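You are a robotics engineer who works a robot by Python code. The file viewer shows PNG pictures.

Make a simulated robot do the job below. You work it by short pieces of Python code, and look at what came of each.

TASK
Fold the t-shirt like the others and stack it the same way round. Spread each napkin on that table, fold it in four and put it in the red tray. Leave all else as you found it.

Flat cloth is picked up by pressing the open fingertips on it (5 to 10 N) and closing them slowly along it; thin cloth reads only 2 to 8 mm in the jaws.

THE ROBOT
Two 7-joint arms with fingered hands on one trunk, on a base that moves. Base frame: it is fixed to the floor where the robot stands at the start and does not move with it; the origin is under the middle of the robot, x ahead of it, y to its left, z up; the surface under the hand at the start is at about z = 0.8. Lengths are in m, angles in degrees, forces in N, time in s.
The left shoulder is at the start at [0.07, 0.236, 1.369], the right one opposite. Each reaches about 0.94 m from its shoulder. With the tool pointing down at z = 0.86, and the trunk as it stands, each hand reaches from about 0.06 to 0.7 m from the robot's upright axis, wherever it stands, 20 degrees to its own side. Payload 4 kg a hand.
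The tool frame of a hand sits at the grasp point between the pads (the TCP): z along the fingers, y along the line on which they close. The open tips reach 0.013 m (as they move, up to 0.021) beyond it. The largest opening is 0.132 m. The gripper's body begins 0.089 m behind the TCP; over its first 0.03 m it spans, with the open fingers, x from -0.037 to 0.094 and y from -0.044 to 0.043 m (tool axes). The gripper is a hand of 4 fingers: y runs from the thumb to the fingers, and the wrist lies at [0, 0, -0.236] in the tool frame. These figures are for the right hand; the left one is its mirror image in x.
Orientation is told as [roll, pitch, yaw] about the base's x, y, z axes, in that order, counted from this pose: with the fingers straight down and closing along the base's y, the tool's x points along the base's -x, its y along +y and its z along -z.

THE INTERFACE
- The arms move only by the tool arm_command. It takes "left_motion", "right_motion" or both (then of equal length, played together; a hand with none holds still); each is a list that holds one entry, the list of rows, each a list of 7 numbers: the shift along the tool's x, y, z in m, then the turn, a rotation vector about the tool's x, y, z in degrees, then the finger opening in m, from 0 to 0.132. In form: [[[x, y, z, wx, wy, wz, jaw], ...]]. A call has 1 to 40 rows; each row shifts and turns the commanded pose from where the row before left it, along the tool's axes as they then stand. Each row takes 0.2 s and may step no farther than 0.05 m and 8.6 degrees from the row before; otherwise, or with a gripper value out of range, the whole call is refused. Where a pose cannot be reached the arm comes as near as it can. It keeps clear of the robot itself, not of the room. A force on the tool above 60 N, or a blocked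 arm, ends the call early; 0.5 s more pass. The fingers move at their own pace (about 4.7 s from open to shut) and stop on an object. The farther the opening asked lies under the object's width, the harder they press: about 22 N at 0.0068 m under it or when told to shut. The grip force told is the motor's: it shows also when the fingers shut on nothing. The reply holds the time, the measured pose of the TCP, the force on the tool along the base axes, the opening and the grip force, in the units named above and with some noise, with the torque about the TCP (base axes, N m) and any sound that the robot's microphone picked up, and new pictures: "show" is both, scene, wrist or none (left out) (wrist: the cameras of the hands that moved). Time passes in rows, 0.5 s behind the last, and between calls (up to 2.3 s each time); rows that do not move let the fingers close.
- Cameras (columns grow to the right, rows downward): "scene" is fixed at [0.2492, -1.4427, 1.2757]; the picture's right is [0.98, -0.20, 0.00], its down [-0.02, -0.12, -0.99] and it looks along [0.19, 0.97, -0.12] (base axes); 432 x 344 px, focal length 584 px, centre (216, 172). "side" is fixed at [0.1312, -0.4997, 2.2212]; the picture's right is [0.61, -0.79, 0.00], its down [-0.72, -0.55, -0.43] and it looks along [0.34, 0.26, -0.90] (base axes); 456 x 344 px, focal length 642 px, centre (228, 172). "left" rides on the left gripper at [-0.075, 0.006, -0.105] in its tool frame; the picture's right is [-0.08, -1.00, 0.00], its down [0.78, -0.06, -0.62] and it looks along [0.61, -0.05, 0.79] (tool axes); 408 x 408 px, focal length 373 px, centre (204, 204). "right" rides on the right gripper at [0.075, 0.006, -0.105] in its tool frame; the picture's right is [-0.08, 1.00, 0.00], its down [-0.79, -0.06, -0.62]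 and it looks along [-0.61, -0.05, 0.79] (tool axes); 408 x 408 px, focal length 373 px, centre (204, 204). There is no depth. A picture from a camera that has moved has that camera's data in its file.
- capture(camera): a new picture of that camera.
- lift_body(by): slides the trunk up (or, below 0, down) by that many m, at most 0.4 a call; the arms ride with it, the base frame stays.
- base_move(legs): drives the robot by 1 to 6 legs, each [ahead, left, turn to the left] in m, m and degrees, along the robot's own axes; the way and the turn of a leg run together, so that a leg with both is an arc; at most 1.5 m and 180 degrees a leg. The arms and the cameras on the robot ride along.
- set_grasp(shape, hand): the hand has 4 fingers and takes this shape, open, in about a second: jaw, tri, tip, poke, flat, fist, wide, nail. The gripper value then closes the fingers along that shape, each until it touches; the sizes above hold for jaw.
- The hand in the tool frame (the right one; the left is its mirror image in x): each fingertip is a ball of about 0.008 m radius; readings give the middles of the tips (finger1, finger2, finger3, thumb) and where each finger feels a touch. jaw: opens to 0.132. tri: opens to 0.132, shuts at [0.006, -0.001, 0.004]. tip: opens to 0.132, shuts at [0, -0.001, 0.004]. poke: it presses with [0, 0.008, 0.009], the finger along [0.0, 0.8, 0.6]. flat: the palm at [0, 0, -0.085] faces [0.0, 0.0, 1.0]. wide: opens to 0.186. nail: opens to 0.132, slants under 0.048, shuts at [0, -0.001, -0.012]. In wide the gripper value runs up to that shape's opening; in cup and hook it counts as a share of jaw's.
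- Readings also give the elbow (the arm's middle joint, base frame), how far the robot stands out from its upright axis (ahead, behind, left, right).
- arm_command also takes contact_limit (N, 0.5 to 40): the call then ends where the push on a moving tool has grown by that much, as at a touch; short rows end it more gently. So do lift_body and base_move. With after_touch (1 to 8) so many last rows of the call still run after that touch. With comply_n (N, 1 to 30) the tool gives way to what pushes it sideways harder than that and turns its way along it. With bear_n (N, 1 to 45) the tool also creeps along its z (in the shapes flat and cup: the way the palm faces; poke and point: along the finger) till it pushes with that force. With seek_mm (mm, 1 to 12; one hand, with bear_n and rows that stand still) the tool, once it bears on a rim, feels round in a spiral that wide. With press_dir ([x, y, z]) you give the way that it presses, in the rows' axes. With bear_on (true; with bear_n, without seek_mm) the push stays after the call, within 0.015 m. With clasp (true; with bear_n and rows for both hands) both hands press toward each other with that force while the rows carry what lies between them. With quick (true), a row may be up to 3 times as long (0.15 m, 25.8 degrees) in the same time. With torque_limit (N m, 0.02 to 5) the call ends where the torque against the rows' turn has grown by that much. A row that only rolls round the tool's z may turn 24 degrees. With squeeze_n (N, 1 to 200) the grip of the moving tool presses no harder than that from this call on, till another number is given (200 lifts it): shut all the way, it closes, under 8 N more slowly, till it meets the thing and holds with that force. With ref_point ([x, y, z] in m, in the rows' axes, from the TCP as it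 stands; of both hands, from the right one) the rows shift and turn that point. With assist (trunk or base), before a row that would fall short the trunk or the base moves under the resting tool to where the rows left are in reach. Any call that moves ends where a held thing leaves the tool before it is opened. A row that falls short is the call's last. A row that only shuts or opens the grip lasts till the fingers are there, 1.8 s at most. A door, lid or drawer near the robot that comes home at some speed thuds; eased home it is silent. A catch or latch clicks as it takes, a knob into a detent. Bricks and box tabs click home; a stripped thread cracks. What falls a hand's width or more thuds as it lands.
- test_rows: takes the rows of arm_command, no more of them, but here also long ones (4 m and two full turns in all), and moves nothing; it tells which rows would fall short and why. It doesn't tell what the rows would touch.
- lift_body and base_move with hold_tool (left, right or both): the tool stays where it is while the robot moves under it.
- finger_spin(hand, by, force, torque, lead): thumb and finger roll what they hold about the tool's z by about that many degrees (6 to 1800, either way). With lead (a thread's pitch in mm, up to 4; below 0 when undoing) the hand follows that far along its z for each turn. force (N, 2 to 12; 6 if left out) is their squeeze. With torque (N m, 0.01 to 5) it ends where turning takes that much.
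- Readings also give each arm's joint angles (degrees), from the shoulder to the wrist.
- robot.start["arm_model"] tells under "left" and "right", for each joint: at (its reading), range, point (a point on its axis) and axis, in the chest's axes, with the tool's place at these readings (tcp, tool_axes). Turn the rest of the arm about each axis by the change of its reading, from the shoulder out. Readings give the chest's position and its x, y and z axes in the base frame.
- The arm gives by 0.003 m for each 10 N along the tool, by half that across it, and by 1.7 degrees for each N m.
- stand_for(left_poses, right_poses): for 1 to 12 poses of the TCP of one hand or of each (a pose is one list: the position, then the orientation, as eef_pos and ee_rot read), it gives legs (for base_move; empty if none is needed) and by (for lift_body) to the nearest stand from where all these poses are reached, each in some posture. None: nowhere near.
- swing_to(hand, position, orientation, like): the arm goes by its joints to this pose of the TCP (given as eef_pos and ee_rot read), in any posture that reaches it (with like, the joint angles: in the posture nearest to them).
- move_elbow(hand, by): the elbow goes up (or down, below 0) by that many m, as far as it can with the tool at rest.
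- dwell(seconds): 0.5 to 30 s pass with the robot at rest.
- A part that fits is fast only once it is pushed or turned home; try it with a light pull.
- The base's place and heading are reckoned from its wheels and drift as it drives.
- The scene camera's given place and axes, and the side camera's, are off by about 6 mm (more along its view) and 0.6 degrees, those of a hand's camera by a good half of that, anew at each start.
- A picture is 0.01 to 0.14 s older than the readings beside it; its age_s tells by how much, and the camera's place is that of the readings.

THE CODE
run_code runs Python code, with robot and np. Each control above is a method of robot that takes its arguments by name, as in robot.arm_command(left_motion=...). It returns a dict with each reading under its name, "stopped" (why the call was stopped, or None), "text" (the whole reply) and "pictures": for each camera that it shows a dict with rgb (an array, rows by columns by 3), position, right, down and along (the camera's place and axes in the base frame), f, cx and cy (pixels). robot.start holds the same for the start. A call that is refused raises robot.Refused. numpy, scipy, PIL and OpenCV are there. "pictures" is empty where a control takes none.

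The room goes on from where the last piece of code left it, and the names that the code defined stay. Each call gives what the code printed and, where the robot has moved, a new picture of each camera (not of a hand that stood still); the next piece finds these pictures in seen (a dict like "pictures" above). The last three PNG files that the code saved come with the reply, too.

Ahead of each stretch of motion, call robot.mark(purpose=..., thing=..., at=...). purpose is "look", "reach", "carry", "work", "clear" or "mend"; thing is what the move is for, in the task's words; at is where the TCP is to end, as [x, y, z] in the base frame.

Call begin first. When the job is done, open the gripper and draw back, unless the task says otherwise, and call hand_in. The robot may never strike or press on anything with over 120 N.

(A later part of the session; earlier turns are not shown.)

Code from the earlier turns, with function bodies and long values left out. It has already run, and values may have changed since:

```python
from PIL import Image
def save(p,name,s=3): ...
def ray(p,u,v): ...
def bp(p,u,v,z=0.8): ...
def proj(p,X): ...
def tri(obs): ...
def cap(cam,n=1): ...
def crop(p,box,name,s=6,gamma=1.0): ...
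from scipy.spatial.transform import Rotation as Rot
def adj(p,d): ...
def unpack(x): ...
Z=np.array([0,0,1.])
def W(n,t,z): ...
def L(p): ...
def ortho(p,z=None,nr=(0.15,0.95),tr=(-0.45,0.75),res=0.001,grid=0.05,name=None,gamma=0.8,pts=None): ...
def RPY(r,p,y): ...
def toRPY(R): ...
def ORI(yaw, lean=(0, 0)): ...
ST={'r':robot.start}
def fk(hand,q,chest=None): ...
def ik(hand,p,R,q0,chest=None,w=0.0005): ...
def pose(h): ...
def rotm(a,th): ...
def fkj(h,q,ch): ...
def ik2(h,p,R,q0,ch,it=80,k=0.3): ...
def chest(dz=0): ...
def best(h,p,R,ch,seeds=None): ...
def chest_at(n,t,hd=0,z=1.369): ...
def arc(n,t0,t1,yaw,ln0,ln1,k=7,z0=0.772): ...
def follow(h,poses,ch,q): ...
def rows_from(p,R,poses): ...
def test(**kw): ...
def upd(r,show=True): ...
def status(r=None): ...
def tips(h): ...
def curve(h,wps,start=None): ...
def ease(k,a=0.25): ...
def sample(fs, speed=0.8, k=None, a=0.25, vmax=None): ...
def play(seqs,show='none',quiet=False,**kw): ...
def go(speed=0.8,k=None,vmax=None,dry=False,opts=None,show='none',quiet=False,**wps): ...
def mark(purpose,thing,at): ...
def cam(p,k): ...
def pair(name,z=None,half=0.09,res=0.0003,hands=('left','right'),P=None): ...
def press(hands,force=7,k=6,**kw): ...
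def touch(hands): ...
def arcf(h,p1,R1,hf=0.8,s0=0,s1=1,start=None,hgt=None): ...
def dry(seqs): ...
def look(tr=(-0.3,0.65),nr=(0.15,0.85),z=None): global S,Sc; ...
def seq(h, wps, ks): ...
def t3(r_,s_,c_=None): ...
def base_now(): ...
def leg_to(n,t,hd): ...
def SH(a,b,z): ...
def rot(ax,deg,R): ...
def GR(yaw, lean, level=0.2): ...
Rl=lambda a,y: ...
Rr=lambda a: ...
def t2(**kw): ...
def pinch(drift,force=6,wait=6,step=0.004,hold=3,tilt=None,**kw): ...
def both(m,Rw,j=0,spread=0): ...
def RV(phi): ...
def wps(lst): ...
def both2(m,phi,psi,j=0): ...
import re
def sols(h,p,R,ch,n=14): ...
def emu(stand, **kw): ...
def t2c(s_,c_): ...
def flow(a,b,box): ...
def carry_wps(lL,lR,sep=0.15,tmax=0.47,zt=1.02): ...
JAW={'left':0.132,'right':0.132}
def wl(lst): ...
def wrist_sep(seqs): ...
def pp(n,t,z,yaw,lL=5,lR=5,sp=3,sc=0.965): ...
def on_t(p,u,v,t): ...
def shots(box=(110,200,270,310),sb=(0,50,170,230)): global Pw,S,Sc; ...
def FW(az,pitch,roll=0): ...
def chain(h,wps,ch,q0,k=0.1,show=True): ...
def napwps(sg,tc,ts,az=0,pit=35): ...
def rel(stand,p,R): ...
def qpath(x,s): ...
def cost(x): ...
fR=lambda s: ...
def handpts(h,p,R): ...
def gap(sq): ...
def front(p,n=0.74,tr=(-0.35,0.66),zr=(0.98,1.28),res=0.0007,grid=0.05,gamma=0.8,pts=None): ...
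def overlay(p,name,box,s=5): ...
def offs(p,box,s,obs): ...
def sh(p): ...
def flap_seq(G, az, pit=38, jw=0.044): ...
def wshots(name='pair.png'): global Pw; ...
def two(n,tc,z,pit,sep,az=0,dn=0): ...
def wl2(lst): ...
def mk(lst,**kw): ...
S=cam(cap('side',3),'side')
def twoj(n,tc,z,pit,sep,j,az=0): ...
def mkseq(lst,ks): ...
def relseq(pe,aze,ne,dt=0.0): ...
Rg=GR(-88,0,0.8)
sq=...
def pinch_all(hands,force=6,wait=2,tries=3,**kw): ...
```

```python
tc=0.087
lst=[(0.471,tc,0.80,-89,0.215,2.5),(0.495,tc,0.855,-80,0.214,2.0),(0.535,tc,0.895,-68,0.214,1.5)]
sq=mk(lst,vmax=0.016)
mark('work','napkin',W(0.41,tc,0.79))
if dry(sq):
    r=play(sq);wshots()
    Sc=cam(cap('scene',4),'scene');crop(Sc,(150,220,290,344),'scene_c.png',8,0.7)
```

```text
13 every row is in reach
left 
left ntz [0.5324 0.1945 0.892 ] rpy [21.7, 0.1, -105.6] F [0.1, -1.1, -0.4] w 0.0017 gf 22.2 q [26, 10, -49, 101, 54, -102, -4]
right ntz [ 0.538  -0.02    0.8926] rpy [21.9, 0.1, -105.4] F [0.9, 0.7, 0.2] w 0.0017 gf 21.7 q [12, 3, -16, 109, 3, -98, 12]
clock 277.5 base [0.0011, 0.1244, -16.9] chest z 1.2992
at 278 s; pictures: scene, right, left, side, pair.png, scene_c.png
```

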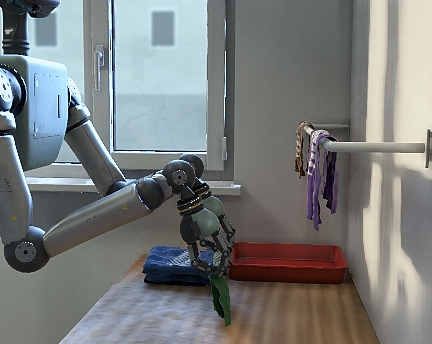

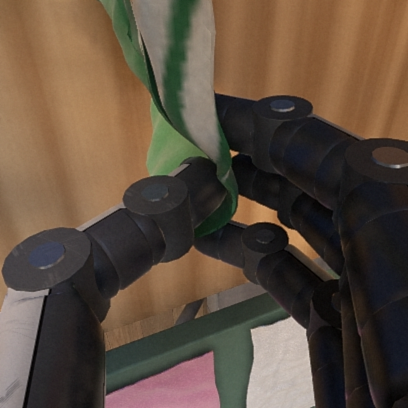

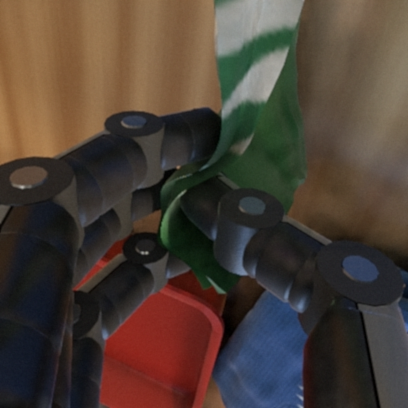

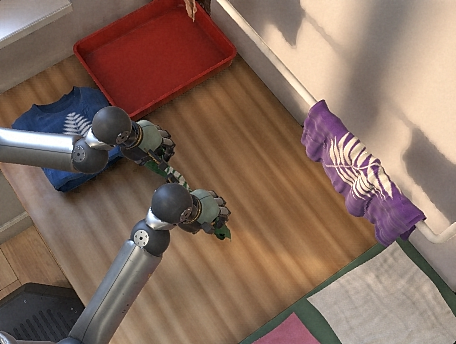

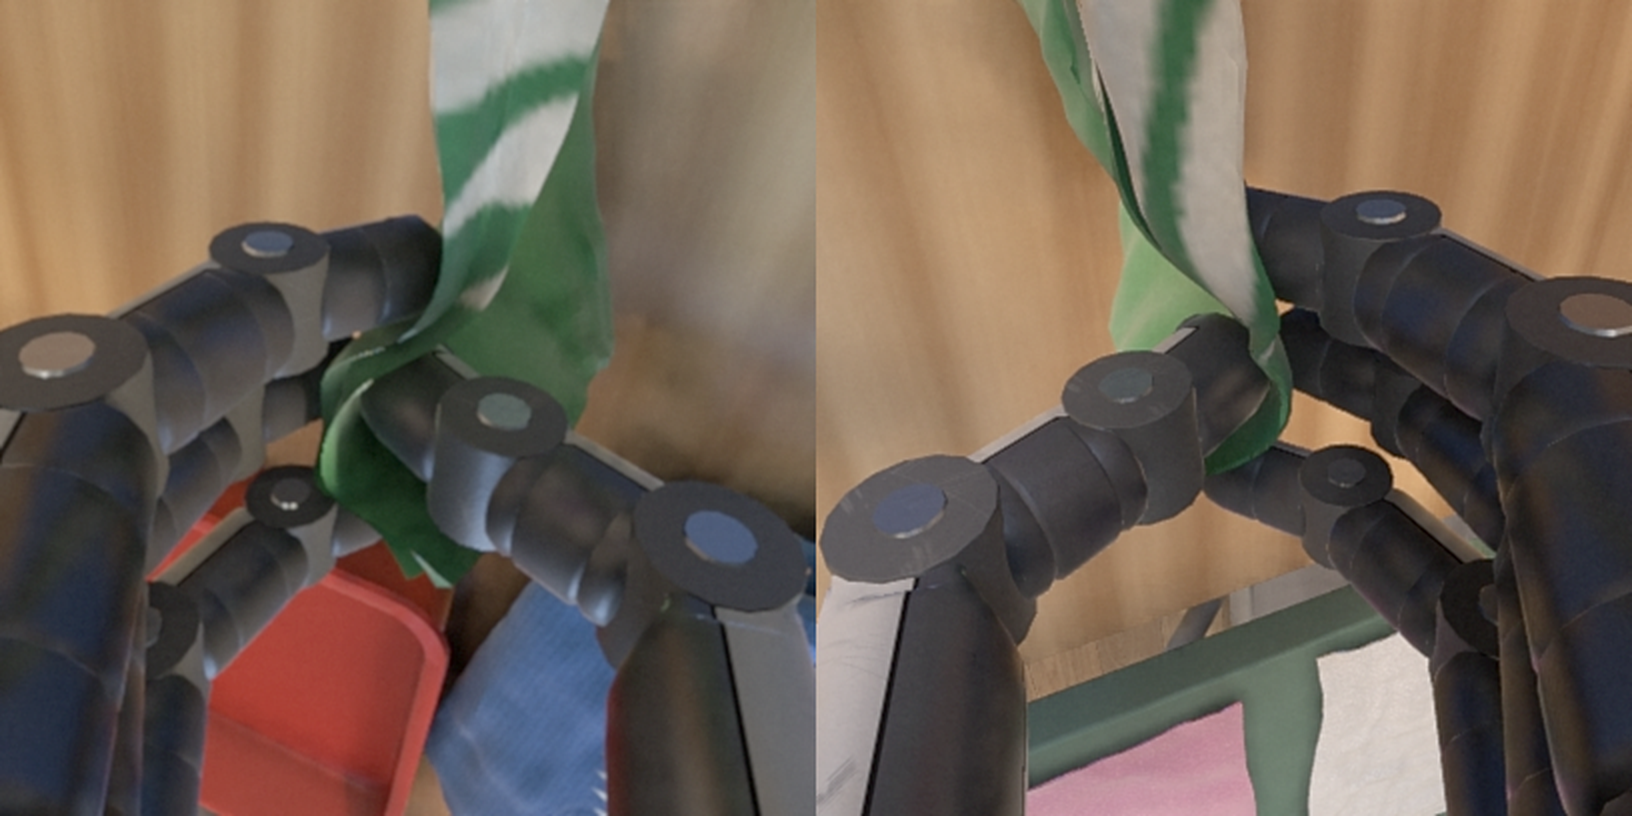

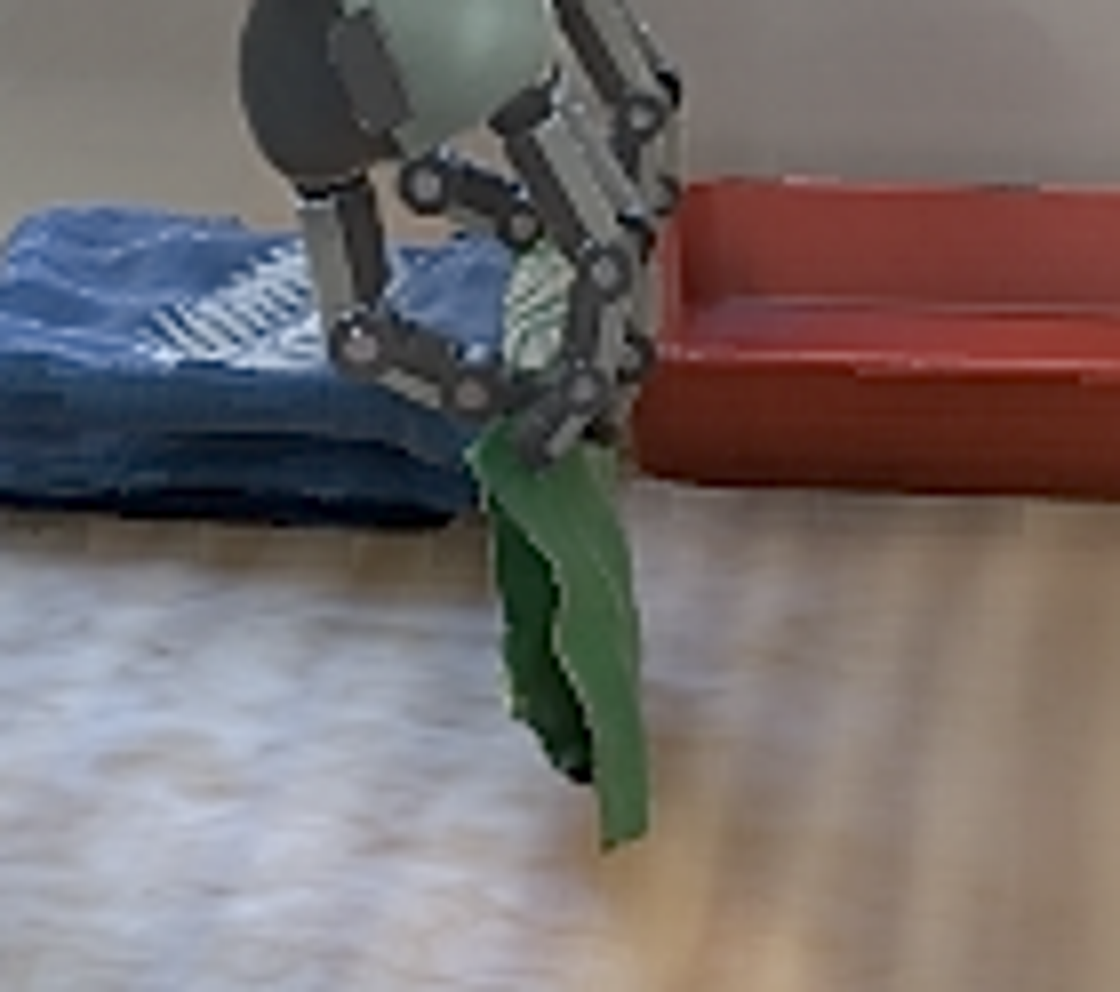

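```python
lst=[(0.512,tc,0.868,-64,0.214,1.5),(0.465,tc,0.828,-57,0.214,1.0),(0.415,tc,0.791,-50,0.214,0.5)]
sq=mk(lst,vmax=0.016)
if dry(sq):
    r=play(sq);wshots();look(tr=(-0.25,0.45),nr=(0.2,0.8))
```

```text
13 every row is in reach
left 
left ntz [0.414  0.1929 0.7907] rpy [40.1, -0.2, -106.7] F [-0.6, -3.3, -0.6] w 0.0003 gf 21.6 q [5, 21, -67, 111, 65, -63, 4]
right ntz [ 0.4155 -0.0197  0.7908] rpy [39.8, 0.1, -106.7] F [1.9, 1.3, 0.0] w 0.0007 gf 22.2 q [4, 38, -63, 118, 42, -64, 29]
clock 281.1 base [0.0011, 0.1244, -16.9] chest z 1.2989
at 281 s; pictures: scene, right, left, side, pair.png, o_side.png, scene_c.png
```

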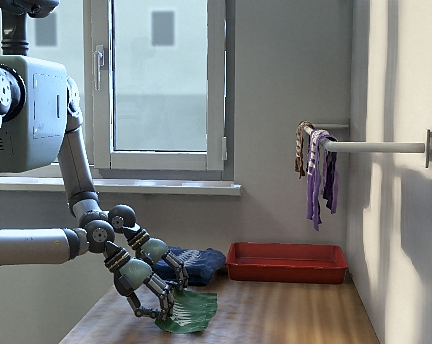

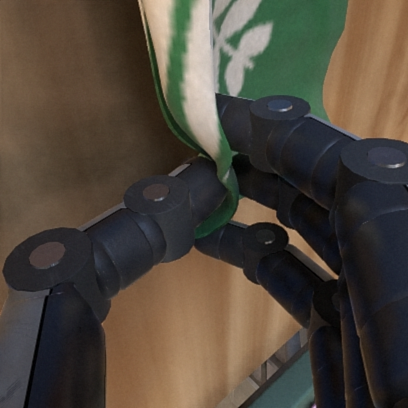

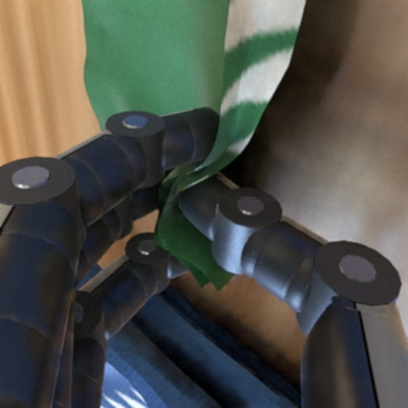

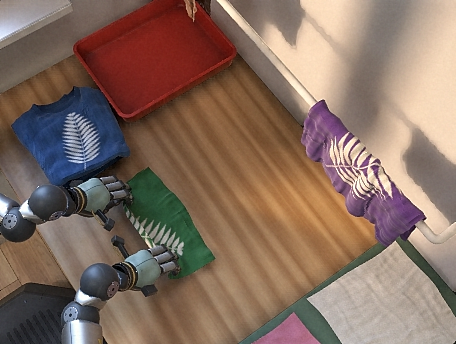

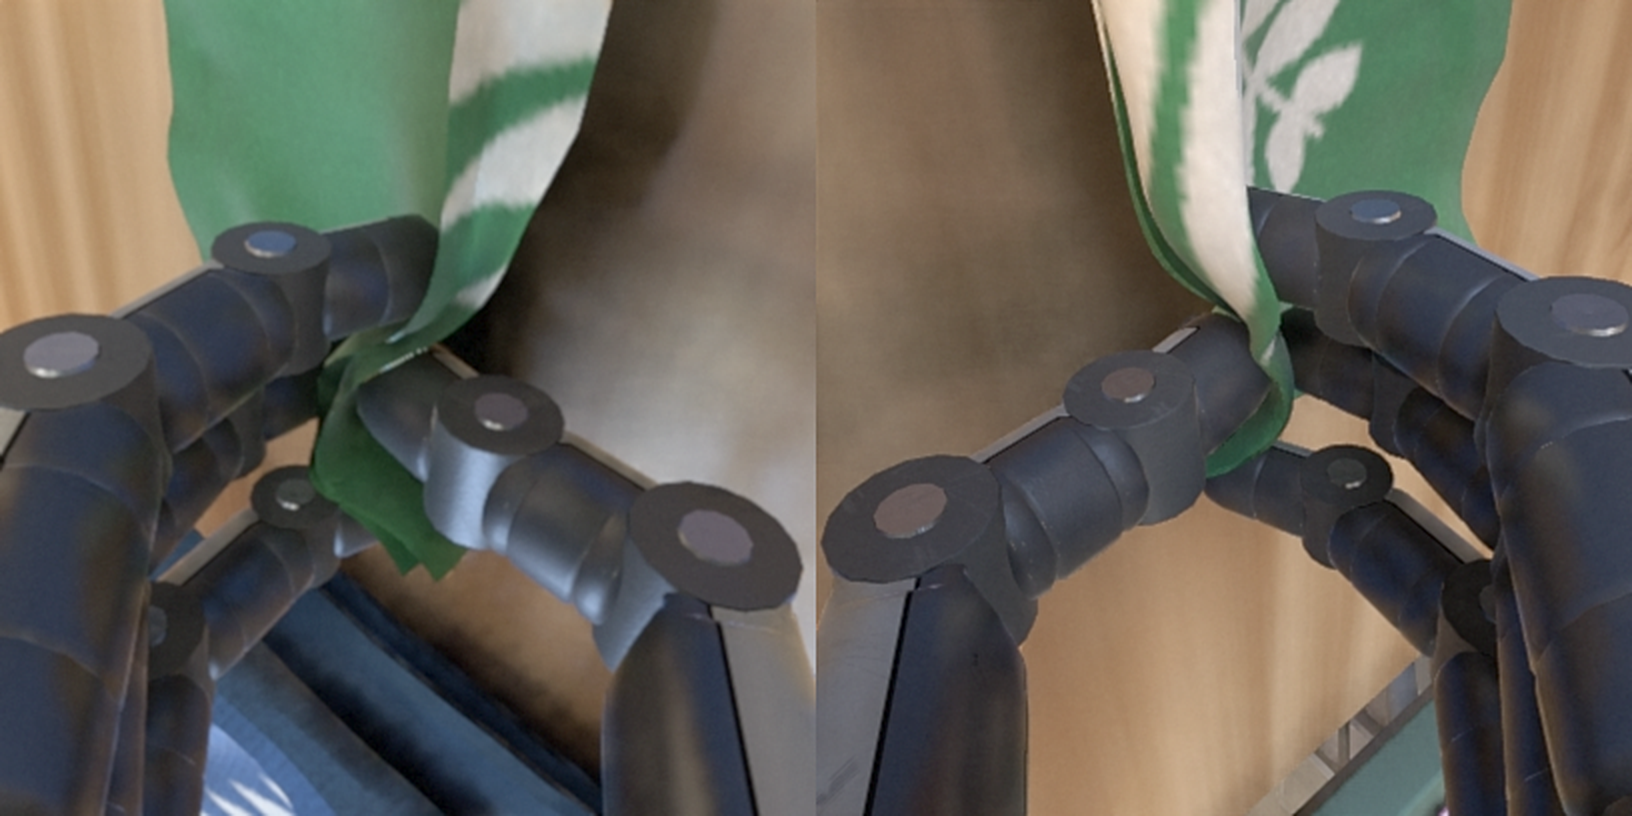

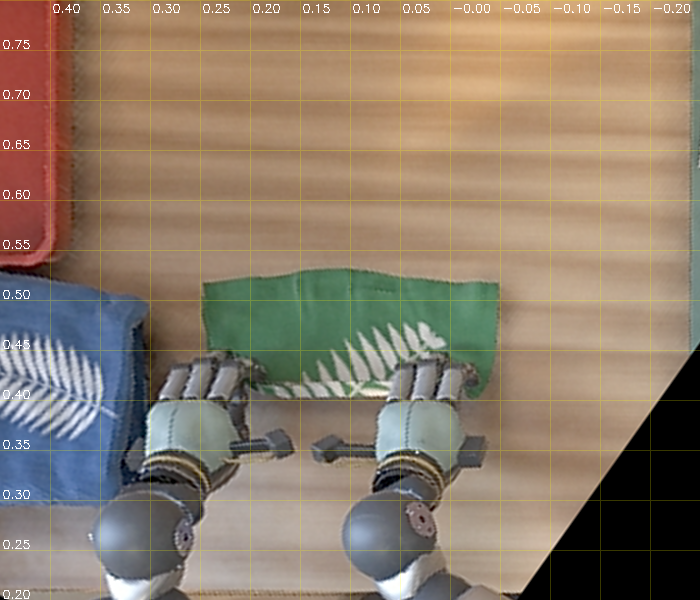

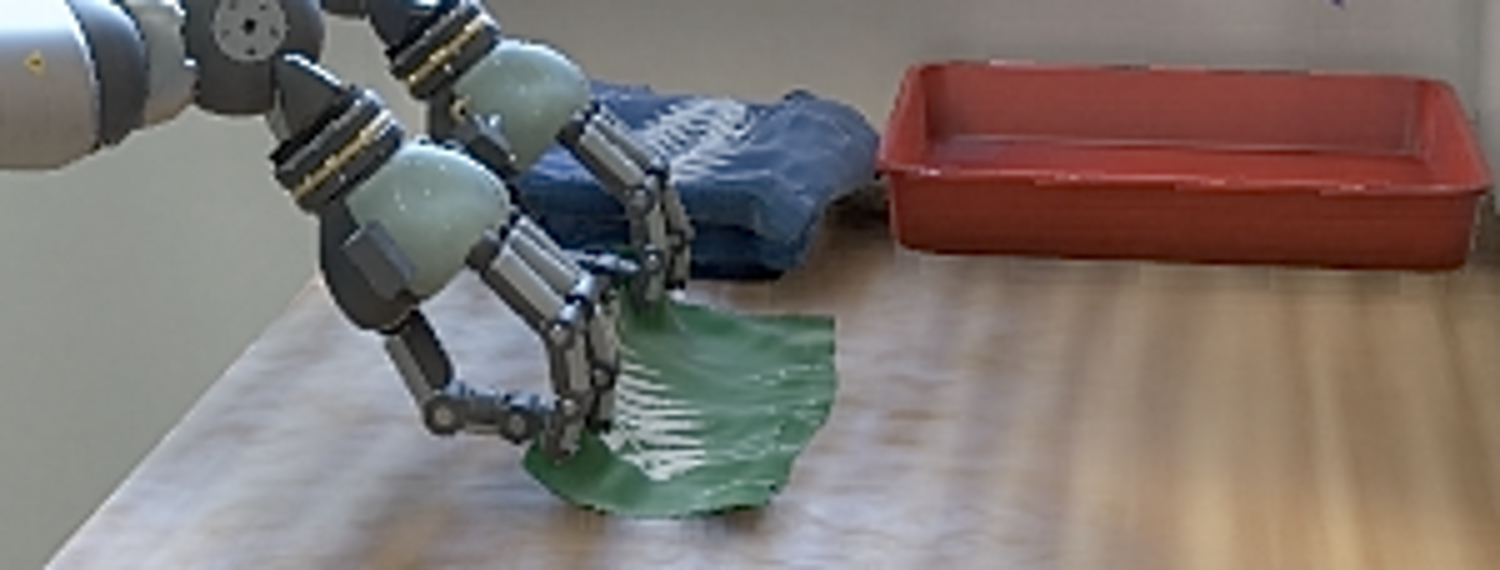

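```python
def relseq2(pe=-62,aze=10,dn=-0.07,hands=('left','right'),zl=0.787):
    out={}
    for h in hands:
        sg=1 if h=='left' else -1
        n0,t0,z0=L(pose(h)[0]);ne=n0+dn
        wp=[(W(n0-0.01,t0,0.790),FW(0,-50),0.006),(W(n0-0.022,t0,0.789),FW(-sg*aze*0.25,-50+(pe+50)*0.2),0.028),(W(ne,t0,zl),FW(-sg*aze,pe),0.034),(W(ne-0.004,t0,0.80),FW(-sg*aze,pe-3),0.038),(W(ne+0.005,t0,0.835),FW(-sg*aze,pe-6),0.042)]
        out[h]=seq(h,wp,[2,4,5,2,2])
    return out
sq=relseq2(-66,8)
mark('clear','napkin',sq['right'][-1][0])
if dry(sq):
    r=play(sq);wshots();look(tr=(-0.25,0.45),nr=(0.2,0.8))
```

```text
15 every row is in reach
left 
left ntz [0.349  0.1944 0.8346] rpy [18.0, 0.3, -115.3] F [0.5, 0.2, -0.7] w 0.0403 gf 0.1 q [20, 28, -75, 124, 64, -100, 6]
right ntz [ 0.3502 -0.0198  0.8351] rpy [18.2, -0.1, -99.4] F [0.7, -0.6, 0.3] w 0.0406 gf 0.1 q [-18, 12, -19, 131, -4, -93, 19]
clock 284.6 base [0.0011, 0.1244, -16.9] chest z 1.2994
at 285 s; pictures: scene, right, left, side, pair.png, o_side.png, scene_c.png
```

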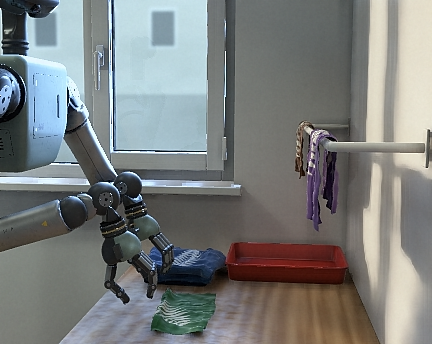

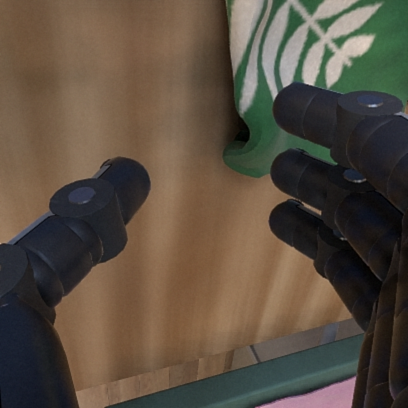

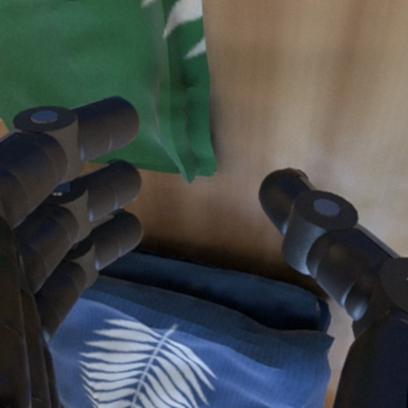

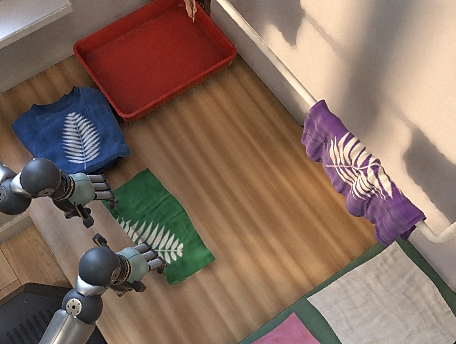

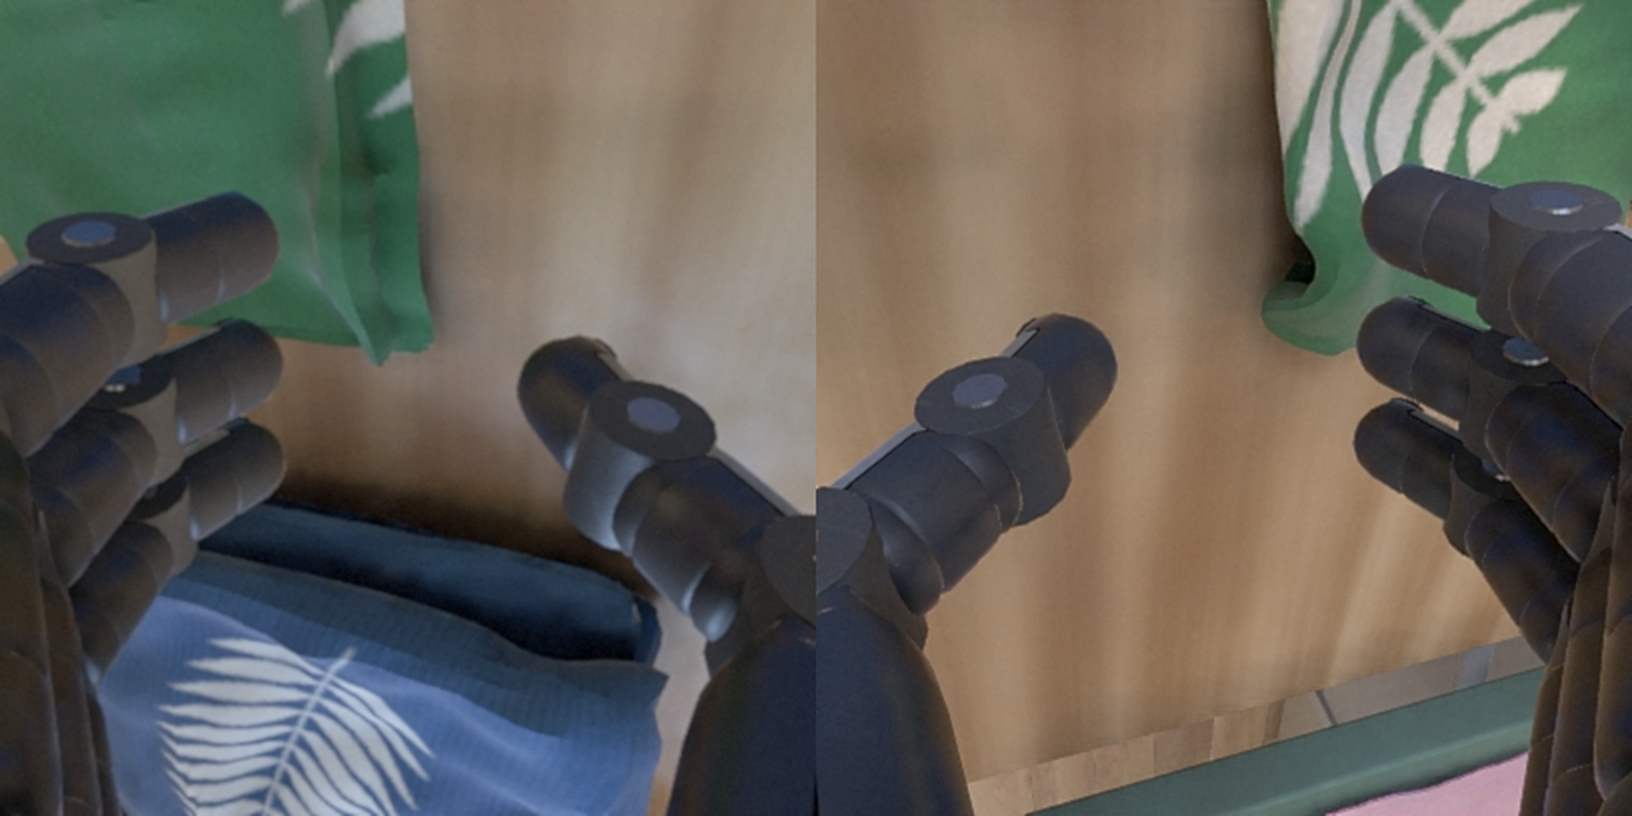

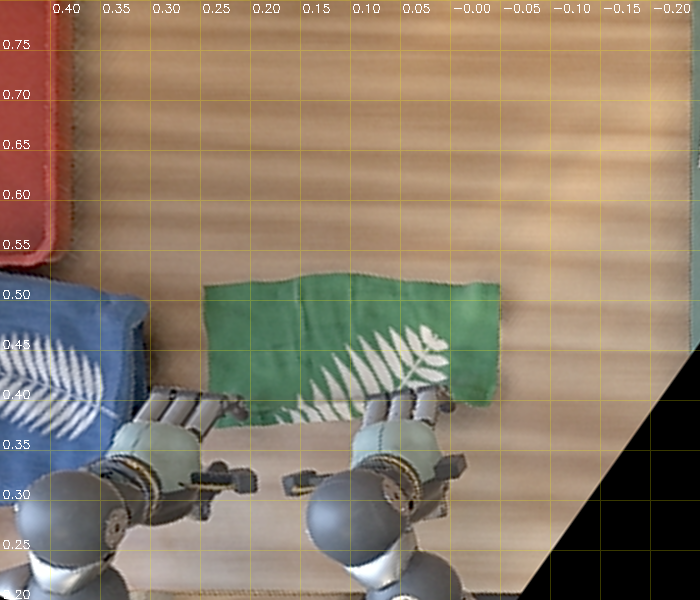

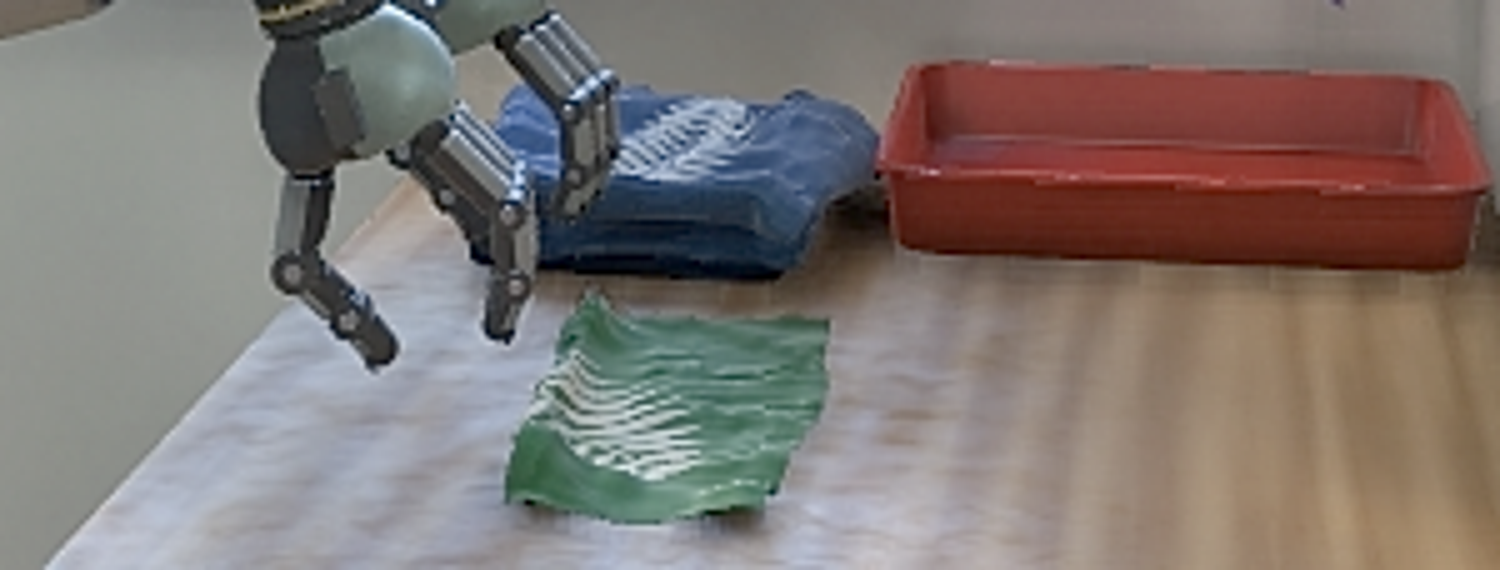

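```python
St=sh(S)
a=ortho(St,z=0.766,nr=(0.32,0.60),tr=(-0.1,0.3),res=0.0006,gamma=0.7,grid=0.02)
b=ortho(St,z=0.81,nr=(0.5,0.92),tr=(0.3,0.66),res=0.0009,gamma=0.6,grid=0.02)
c=ortho(St,z=0.764,nr=(0.5,0.92),tr=(0.3,0.66),res=0.0009,gamma=0.5,grid=0.02)
Image.fromarray(np.hstack([a,b,c])).save('o_side.png')
def traywps(nf,t,zf=0.764,az=0,p0=-30,p1=-50):
    return [(W(0.46,0.13,0.90),GR(-165,0,5),0.0),(W(0.54,0.29,0.965),FW(-35,-55),0.0),(W(0.66,0.44,0.955),FW(az,-35),0.0),(W(nf+0.135,t,zf+0.125),FW(az,p0),0.0),(W(nf+0.09,t,zf+0.07),FW(az,(p0+p1)/2),0.0),(W(nf+0.04,t,zf+0.028),FW(az,p1),0.0)]
wp=[(W(0.447,0.084,0.82),GR(-180,0,0.5),0.07),(W(0.447,0.084,0.772),GR(-180,0,0.5),0.07)]+traywps(0.715,0.485)
for st in[base_now()+(1.30,),(-0.035,0.119,-15,1.30)]:
    print(st);chain('left',[('',p,R) for p,R,j in wp],chest_at(*st),ST['r']['left_joint angles'],k=0.05)
```

```text
(np.float64(-0.03573527522714483), np.float64(0.119161907103068), np.float64(0.3000000000000007), 1.3)
  l          [  20   -7  -42   85   31 -108  -78] e0.000 elb [0.17 0.29 0.99] wr [0.45 0.09 1.06] mg 7
  l          [  17   -9  -39   80   27 -100  -77] e0.000 elb [0.15 0.28 0.98] wr [0.45 0.09 1.01] mg 14
  l          [  20   -6  -31  100   19 -115  -61] e0.013 elb [0.17 0.31 0.99] wr [0.45 0.15 1.14] mg 0
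  l          [  15   -9   -2  115   45 -104  -75] e0.000 elb [0.15 0.3  0.98] wr [0.43 0.37 1.16] mg 11
  l          [ 16 -10  24 102 -16 -62 -11] e0.000 elb [0.15 0.31 0.98] wr [0.47 0.44 1.09] mg 13
  l          [ 48   6  19  33 -11 -23 -14] e0.000 elb [0.31 0.41 1.09] wr [0.65 0.48 1.01] mg 29
  l          [ 42   7  15  40 -11 -33  -8] e0.000 elb [0.28 0.41 1.07] wr [0.62 0.48 0.99] mg 30
  l          [ 37   8  11  46 -13 -44  -2] e0.000 elb [0.26 0.41 1.04] wr [0.6  0.48 0.97] mg 31
(-0.035, 0.119, -15, 1.3)
  l          [  13    5  -33  100   33 -112  -74] e0.000 elb [0.2  0.31 0.97] wr [0.45 0.09 1.06] mg 3
  l          [  10    2  -29   94   29 -103  -75] e0.000 elb [0.17 0.3  0.96] wr [0.45 0.09 1.01] mg 12
  l          [  10    0  -15  114   13 -115  -56] e0.031 elb [0.18 0.3  0.96] wr [0.45 0.15 1.14] mg 0
  l          [   8   -5   15  126   44 -109  -76] e0.000 elb [0.16 0.29 0.96] wr [0.43 0.37 1.16] mg 6
  l          [  77  -23  104  112   34  -66 -129] e0.030 elb [0.37 0.14 1.22] wr [0.47 0.44 1.09] mg 0
  l          [ 65  -2  99  59   5 -42 -96] e0.000 elb [0.4  0.27 1.15] wr [0.65 0.48 1.01] mg 21
  l          [ 56  -5  87  61  12 -45 -87] e0.000 elb [0.37 0.26 1.11] wr [0.62 0.48 0.99] mg 18
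  l          [ 49  -6  76  64  21 -50 -83] e0.000 elb [0.35 0.26 1.08] wr [0.6  0.48 0.97] mg 17
at 285 s; pictures: o_side.png
```

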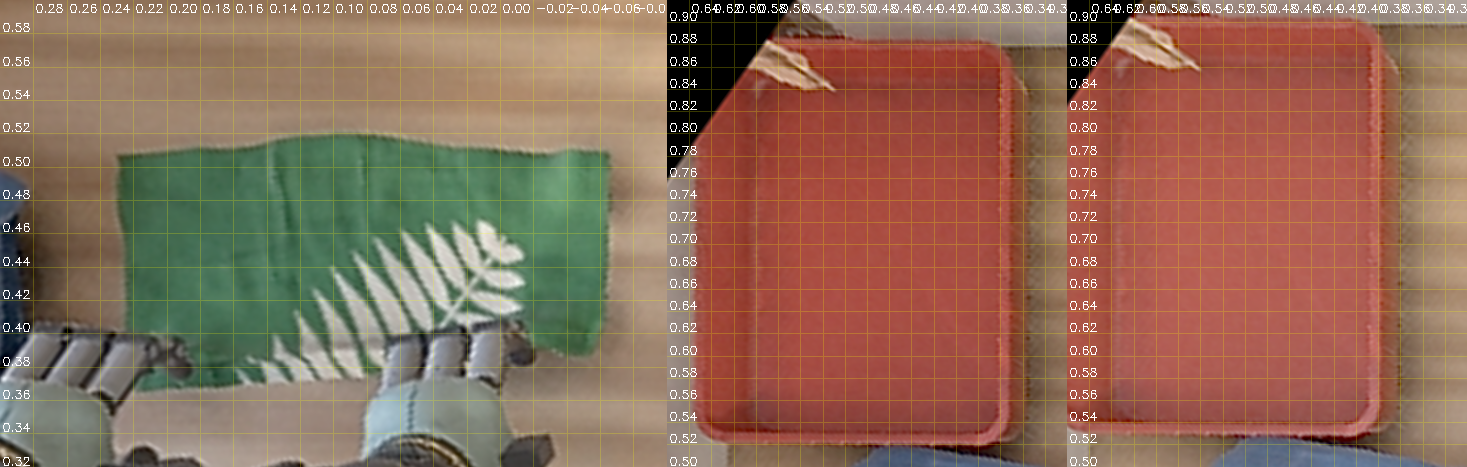

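```python
g=W(0.445,0.081,0.780);R2=GR(-178,0,0.3)
w={'left':[(W(0.41,0.135,0.84),GR(-140,3,10),0.056),(g+0.035*Z,R2,0.066),(g,R2,0.066)],
   'right':[(W(0.41,-0.13,0.90),FW(0,-45),0.044),(W(0.50,-0.20,1.0),FW(-5,-5),0.044)]}
fL=curve('left',w['left'])[0];fR0=curve('right',w['right'])[0]
sq=sample({'left':fL,'right':lambda s:fR0(1-(1-s)**1.5)},vmax=0.035,a=0.3);print(gap(sq))
mark('reach','napkin',g)
if dry(sq) and gap(sq)>0.012:
    r=play(sq)
    r=pinch_all(['left'],force=7,wait=5)
    wshots();look(tr=(-0.25,0.45),nr=(0.2,0.8))
```

```text
0.032
17 left hand would fall short: row 16 (row 16: the arm would meet the robot's body; short by 0.01 m and 0.0 degrees; another posture of the arm reaches the last pose; with assist the robot looks for a place from which the rows are in reach)
left
at 285 s; pictures: scene, side
```

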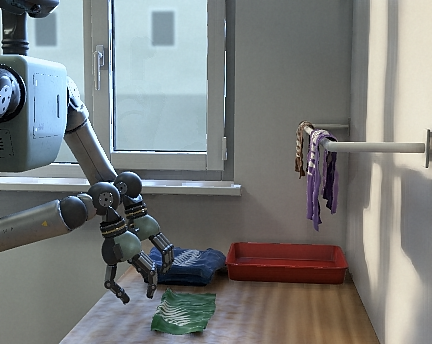

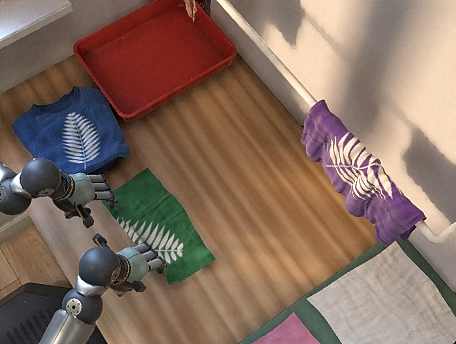

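```python
def pick2(yaw,lean=0,dz=0,mid=None):
    R2=GR(yaw,lean,0.3);ym=(-98+yaw)/2
    w={'left':[(W(0.42,0.14,0.835+dz),GR(ym,0,8),0.056),(g+(0.03+dz)*Z,R2,0.066),(g+dz*Z,R2,0.066)],
       'right':[(W(0.41,-0.13,0.90),FW(0,-45),0.044),(W(0.50,-0.20,1.0),FW(-5,-5),0.044)]}
    fL=curve('left',w['left'])[0];fR0=curve('right',w['right'])[0]
    return sample({'left':fL,'right':lambda s:fR0(1-(1-s)**1.5)},vmax=0.035,a=0.3)
for a in[(-178,0),(-178,3),(-178,-3),(2,0),(-178,0,-0.05)]:
    sq=pick2(*a);print(a,gap(sq),end=' ');dry(sq)
```

```text
(-178, 0) 0.032 17 left hand would fall short: row 17 (row 17: the arm would meet the robot's body; short by 0.007 m and 0.0 degrees; another posture of the arm reaches the last pose; with assist the robot looks for a place from which the rows are in reach)
left 
(-178, 3) 0.032 17 left hand would fall short: row 16 (row 16: the arm would meet the robot's body; short by 0.007 m and 0.0 degrees; another posture of the arm reaches the last pose; with assist the robot looks for a place from which the rows are in reach)
left 
(-178, -3) 0.032 17 left hand would fall short: row 16 (row 16: the arm would meet the robot's body; short by 0.009 m and 0.0 degrees; another posture of the arm reaches the last pose; with assist the robot looks for a place from which the rows are in reach)
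left 
(2, 0) 0.03 19 left hand would fall short: row 19 (row 19: the arm would meet the robot's body; short by 0.007 m and 0.0 degrees; the last pose is in reach with the trunk moved by -0.05 m; with assist the robot looks for a place from which the rows are in reach)
left 
(-178, 0, -0.05) 0.032 17 left hand would fall short: row 12, 13, 14, 15, 16, 17 (row 12: the arm would meet the robot's body; short by 0.006 m and 3.0 degrees; another posture of the arm reaches the last pose; with assist the robot looks for a place from which the rows are in reach)
left
at 285 s; pictures: scene, side
```

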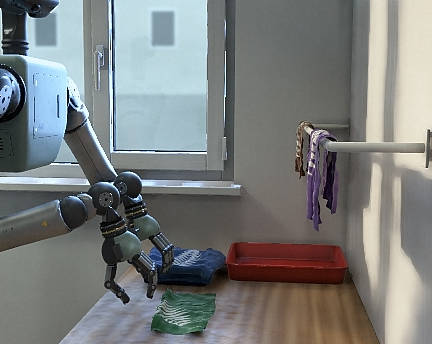

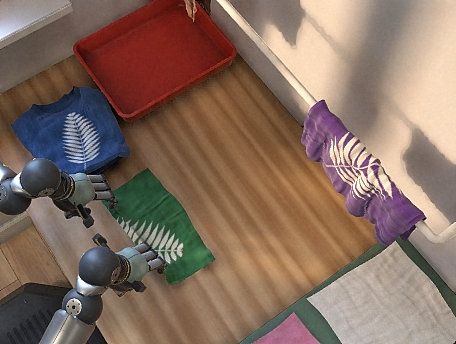

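```python
def emu2(stand,**kw):
    n0,t0,h0=base_now();Rz=Rot.from_euler('z',h0-stand[2],degrees=True).as_matrix()
    f=lambda p,R,j:(W(n0,t0,0)+Rz@(p-W(stand[0],stand[1],0)),Rz@R,j)
    return re.sub(r'; (another posture|the last pose|with assist|no clear)[^|]*',' ',t2(**{h:[f(*x) for x in ps] for h,ps in kw.items()}))
R2=GR(-178,0,0.3)
wpl=[(g+0.03*Z,R2,0.066),(g-0.008*Z,R2,0.066),(W(0.46,0.10,0.88),GR(-170,8,0),0.0),(W(0.54,0.27,0.96),FW(-35,-55),0.0),(W(0.66,0.44,0.955),FW(0,-35),0.0),(W(0.85,0.49,0.89),FW(0,-30),0.0),(W(0.805,0.49,0.835),FW(0,-40),0.0),(W(0.755,0.49,0.792),FW(0,-50),0.0),(W(0.69,0.49,0.79),FW(0,-64),0.0),(W(0.68,0.48,0.85),FW(0,-60),0.0)]
for st in[(-0.035,0.119,-15),(-0.035,0.10,-12),(-0.035,0.119,-20)]:
    print(st,'tray',emu2(st,left=wpl))
    w=wl2([(0.5,-0.1,1.0,0,0.23,-12),(0.64,-0.16,1.055,22,0.23,-12)]);
    for h,tt in(('left',-0.075),('right',-0.29)): w[h].append((W(0.735,tt,1.08),FW(-14,38),0.0))
    w2=wl2([(0.56,-0.14,1.15,28,0.22,-5),(0.47,-0.08,1.14,22,0.22),(0.69,0.06,1.07,-15,0.22),(0.40,0.06,0.79,-50,0.22),(0.33,0.06,0.79,-62,0.22),(0.34,0.06,0.835,-68,0.22),(0.49,0.06,0.77,-90,0.22),(0.55,0.06,0.895,-68,0.22),(0.43,0.06,0.79,-50,0.22)])
    print('   purple',emu2(st,left=w['left']+w2['left'],right=w['right']+w2['right']))
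```

```text
(-0.035, 0.119, -15) tray left hand would fall short: row 5, 6, 7, 8, 9, 10 (row 5: the arm would meet the robot's body; short by 0.146 m and 28.0 degrees 
   purple left hand would fall short: row 3, 4, 5, 6 (row 3: joint 3, 7 at its end (1 is at the shoulder); short by 0.072 m and 15.0 degrees 
(-0.035, 0.1, -12) tray left hand would fall short: row 5, 6, 7, 8, 9, 10 (row 5: the arm would meet the robot's body; short by 0.154 m and 30.0 degrees 
   purple left hand would fall short: row 3, 4, 5, 6 (row 3: joint 3, 7 at its end (1 is at the shoulder); short by 0.081 m and 17.0 degrees 
(-0.035, 0.119, -20) tray left hand would fall short: row 5, 6, 7, 8, 9 (row 5: the arm would meet the robot's body; short by 0.134 m and 26.0 degrees 
   purple left hand would fall short: row 3, 4, 5, 6 (row 3: joint 3, 7 at its end (1 is at the shoulder); short by 0.063 m and 13.0 degrees | right hand would fall short: row 3, 10, 11 (row 3: the arm is stretched; short by 0.007 m and 1.0 degrees
at 285 s; pictures: scene, side
```

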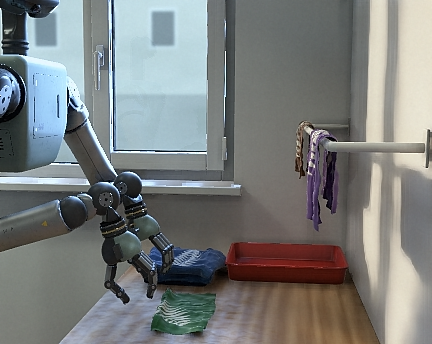

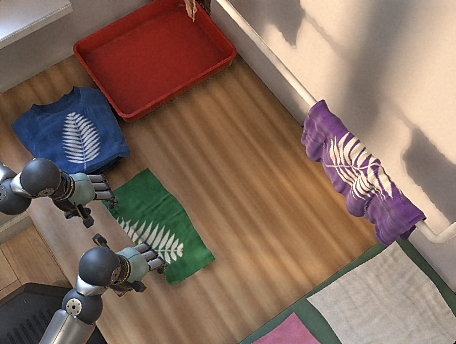

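```python
def shoulder(h,st):
    a=np.radians(st[2]);sg=1 if h=='left' else -1
    return np.array([st[0]+0.07*np.cos(a)-sg*0.236*np.sin(a),st[1]+0.07*np.sin(a)+sg*0.236*np.cos(a)])
def azs(h,st,n,t): d=np.array([n,t])-shoulder(h,st);return np.degrees(np.arctan2(d[1],d[0]))
def tray_path(st,g,nf=0.712,zf=0.764,t=0.492):
    n0,t0,_=L(g)
    pl=lambda n,t,z,p:(W(n,t,z),FW(azs('left',st,n,t),p),0.0)
    return [(W(n0+0.004,t0+0.004,0.83),GR(-178,0,0.3),0.0),(W(n0+0.03,t0+0.04,0.875),GR(-160,4,3),0.0),pl(0.53,0.19,0.90,-68),pl(0.60,0.29,0.945,-45),pl(0.70,0.43,0.95,-32),(W(nf+0.135,t,zf+0.125),FW(3,-28),0.0),(W(nf+0.09,t,zf+0.07),FW(0,-40),0.0),(W(nf+0.04,t,zf+0.028),FW(0,-50),0.0),(W(nf-0.03,t,zf+0.026),FW(0,-62),0.0),(W(nf-0.03,t,0.85),FW(0,-55),0.0)]
for st in[(-0.035,0.119,-8),(-0.035,0.119,-15),(-0.035,0.08,0),(-0.035,0.07,-8)]:
    wpl=[(g+0.03*Z,R2,0.066),(g-0.008*Z,R2,0.066)]+tray_path(st,g)
    back=[(W(0.60,0.25,1.0),FW(-10,-5),0.0),(W(0.64,-0.05,1.055),FW(-18,22),0.0),(W(0.735,-0.075,1.08),FW(-18,38),0.0)]
    print(st,emu2(st,left=wpl+back))
```

```text
(-0.035, 0.119, -8) left hand would fall short: row 13, 15 (row 13: the arm would meet the robot's body; short by 0.21 m and 36.0 degrees 
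(-0.035, 0.119, -15) left hand would fall short: row 14, 15 (row 14: the arm would meet the robot's body; short by 0.008 m and 1.0 degrees 
(-0.035, 0.08, 0) left hand would fall short: row 6, 14, 15 (row 6: the arm would meet the robot's body; short by 0.007 m and 1.0 degrees 
(-0.035, 0.07, -8) left hand would fall short: row 13, 15 (row 13: the arm would meet the robot's body; short by 0.182 m and 31.0 degrees
at 285 s; pictures: scene, side
```

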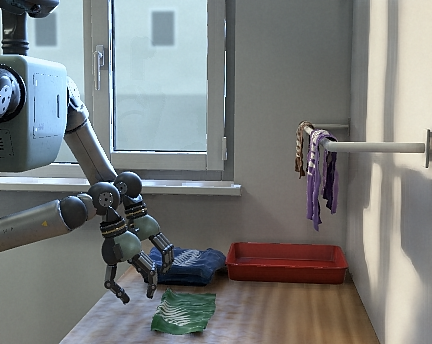

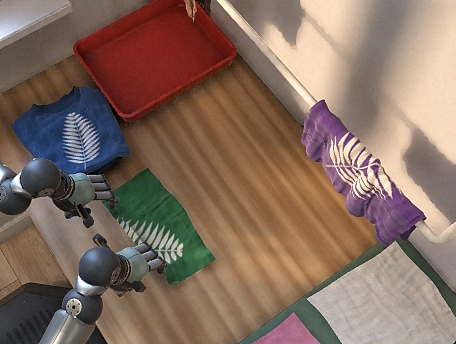

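```python
for st in[(-0.035,0.07,-15),(-0.03,0.05,-15),(-0.03,0.07,-19)]:
    wpl=[(g+0.03*Z,R2,0.066),(g-0.008*Z,R2,0.066)]+tray_path(st,g)
    back=[(W(0.62,0.3,1.0),FW(-5,-5),0.0),(W(0.64,-0.05,1.055),FW(-20,22),0.0),(W(0.735,-0.075,1.08),FW(-20,38),0.0)]
    rr=[(W(0.45,-0.15,0.9),FW(0,-45),0.0),(W(0.55,-0.2,1.0),FW(-5,-5),0.0),(W(0.64,-0.27,1.055),FW(-12,22),0.0),(W(0.735,-0.29,1.08),FW(-12,38),0.0)]
    w2=wl2([(0.56,-0.14,1.15,28,0.22,-12),(0.47,-0.09,1.14,22,0.22,-12),(0.68,-0.07,1.07,-15,0.22,-12),(0.39,-0.01,0.79,-50,0.22,-12),(0.33,0.0,0.79,-62,0.22,-12),(0.34,0.0,0.835,-68,0.22,-12),(0.49,-0.03,0.77,-90,0.22,-12),(0.55,-0.04,0.895,-68,0.22,-12),(0.43,-0.015,0.79,-50,0.22,-12)])
    print(st,emu2(st,left=wpl+back+w2['left']));print('   ',emu2(st,right=rr+w2['right']))
```

```text
(-0.035, 0.07, -15) left hand would fall short: row 13 (row 13: the arm would meet the robot's body; short by 0.136 m and 27.0 degrees 
    every row is in reach
(-0.03, 0.05, -15) left hand would fall short: row 4, 13, 21, 22, 23, 24 (row 4: joint 6 at its end (1 is at the shoulder); short by 0.005 m and 1.0 degrees; another pos
    right hand would fall short: row 11, 13 (row 11: the arm would meet the other arm; short by 0.1 m and 13.0 degrees 
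(-0.03, 0.07, -19) left hand would fall short: row 4, 13, 21, 22, 23, 24 (row 4: joint 6 at its end (1 is at the shoulder); short by 0.01 m and 3.0 degrees; another post
    right hand would fall short: row 11, 13 (row 11: the arm would meet the other arm; short by 0.103 m and 14.0 degrees
at 285 s; pictures: scene, side
```

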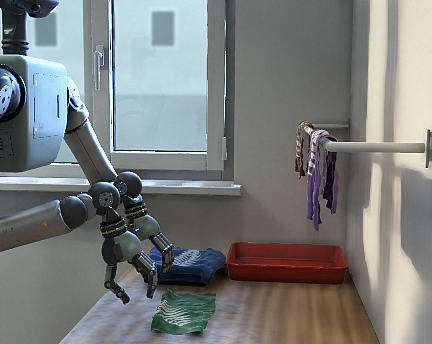

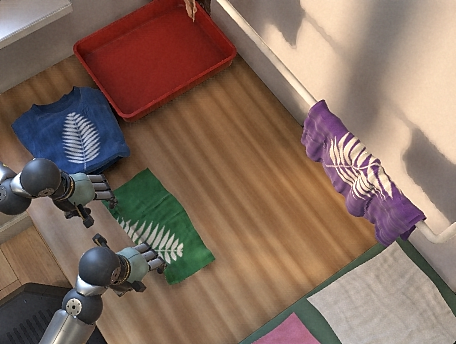

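```python
stB=(-0.035,0.07,-15)
mark('reach','napkin',g)
r=robot.base_move(legs=[leg_to(*stB)]);upd(r);print(base_now())
S=cam(cap('side',3),'side');overlay(S,'side.png',(90,150,260,344),6)
Pw={h:cap(h,2) for h in ('left','right')};St=sh(S)
kw=dict(z=0.766,nr=(0.28,0.58),tr=(-0.12,0.3),res=0.0006,gamma=0.7,grid=0.02)
Image.fromarray(np.hstack([ortho(St,**kw),ortho(Pw['left'],**kw)])).save('o_side.png')
```

```text
left ntz [0.3565 0.0402 0.8348] rpy [18.0, 0.2, -130.9] F [0.6, 0.2, -0.4] w 0.0403 gf 0.2 q [20, 28, -75, 124, 64, -100, 6]
right ntz [ 0.3    -0.1663  0.8354] rpy [18.2, -0.1, -115.0] F [0.4, -0.6, 0.0] w 0.0406 gf 0.1 q [-18, 12, -19, 131, -4, -93, 20]
clock 286.1 base [-0.0096, 0.082, -32.6] chest z 1.2995
(np.float64(-0.03341873237998633), np.float64(0.07549402841360933), np.float64(-15.400000000000002))
at 286 s; pictures: scene, right, left, side, side.png, o_side.png
```

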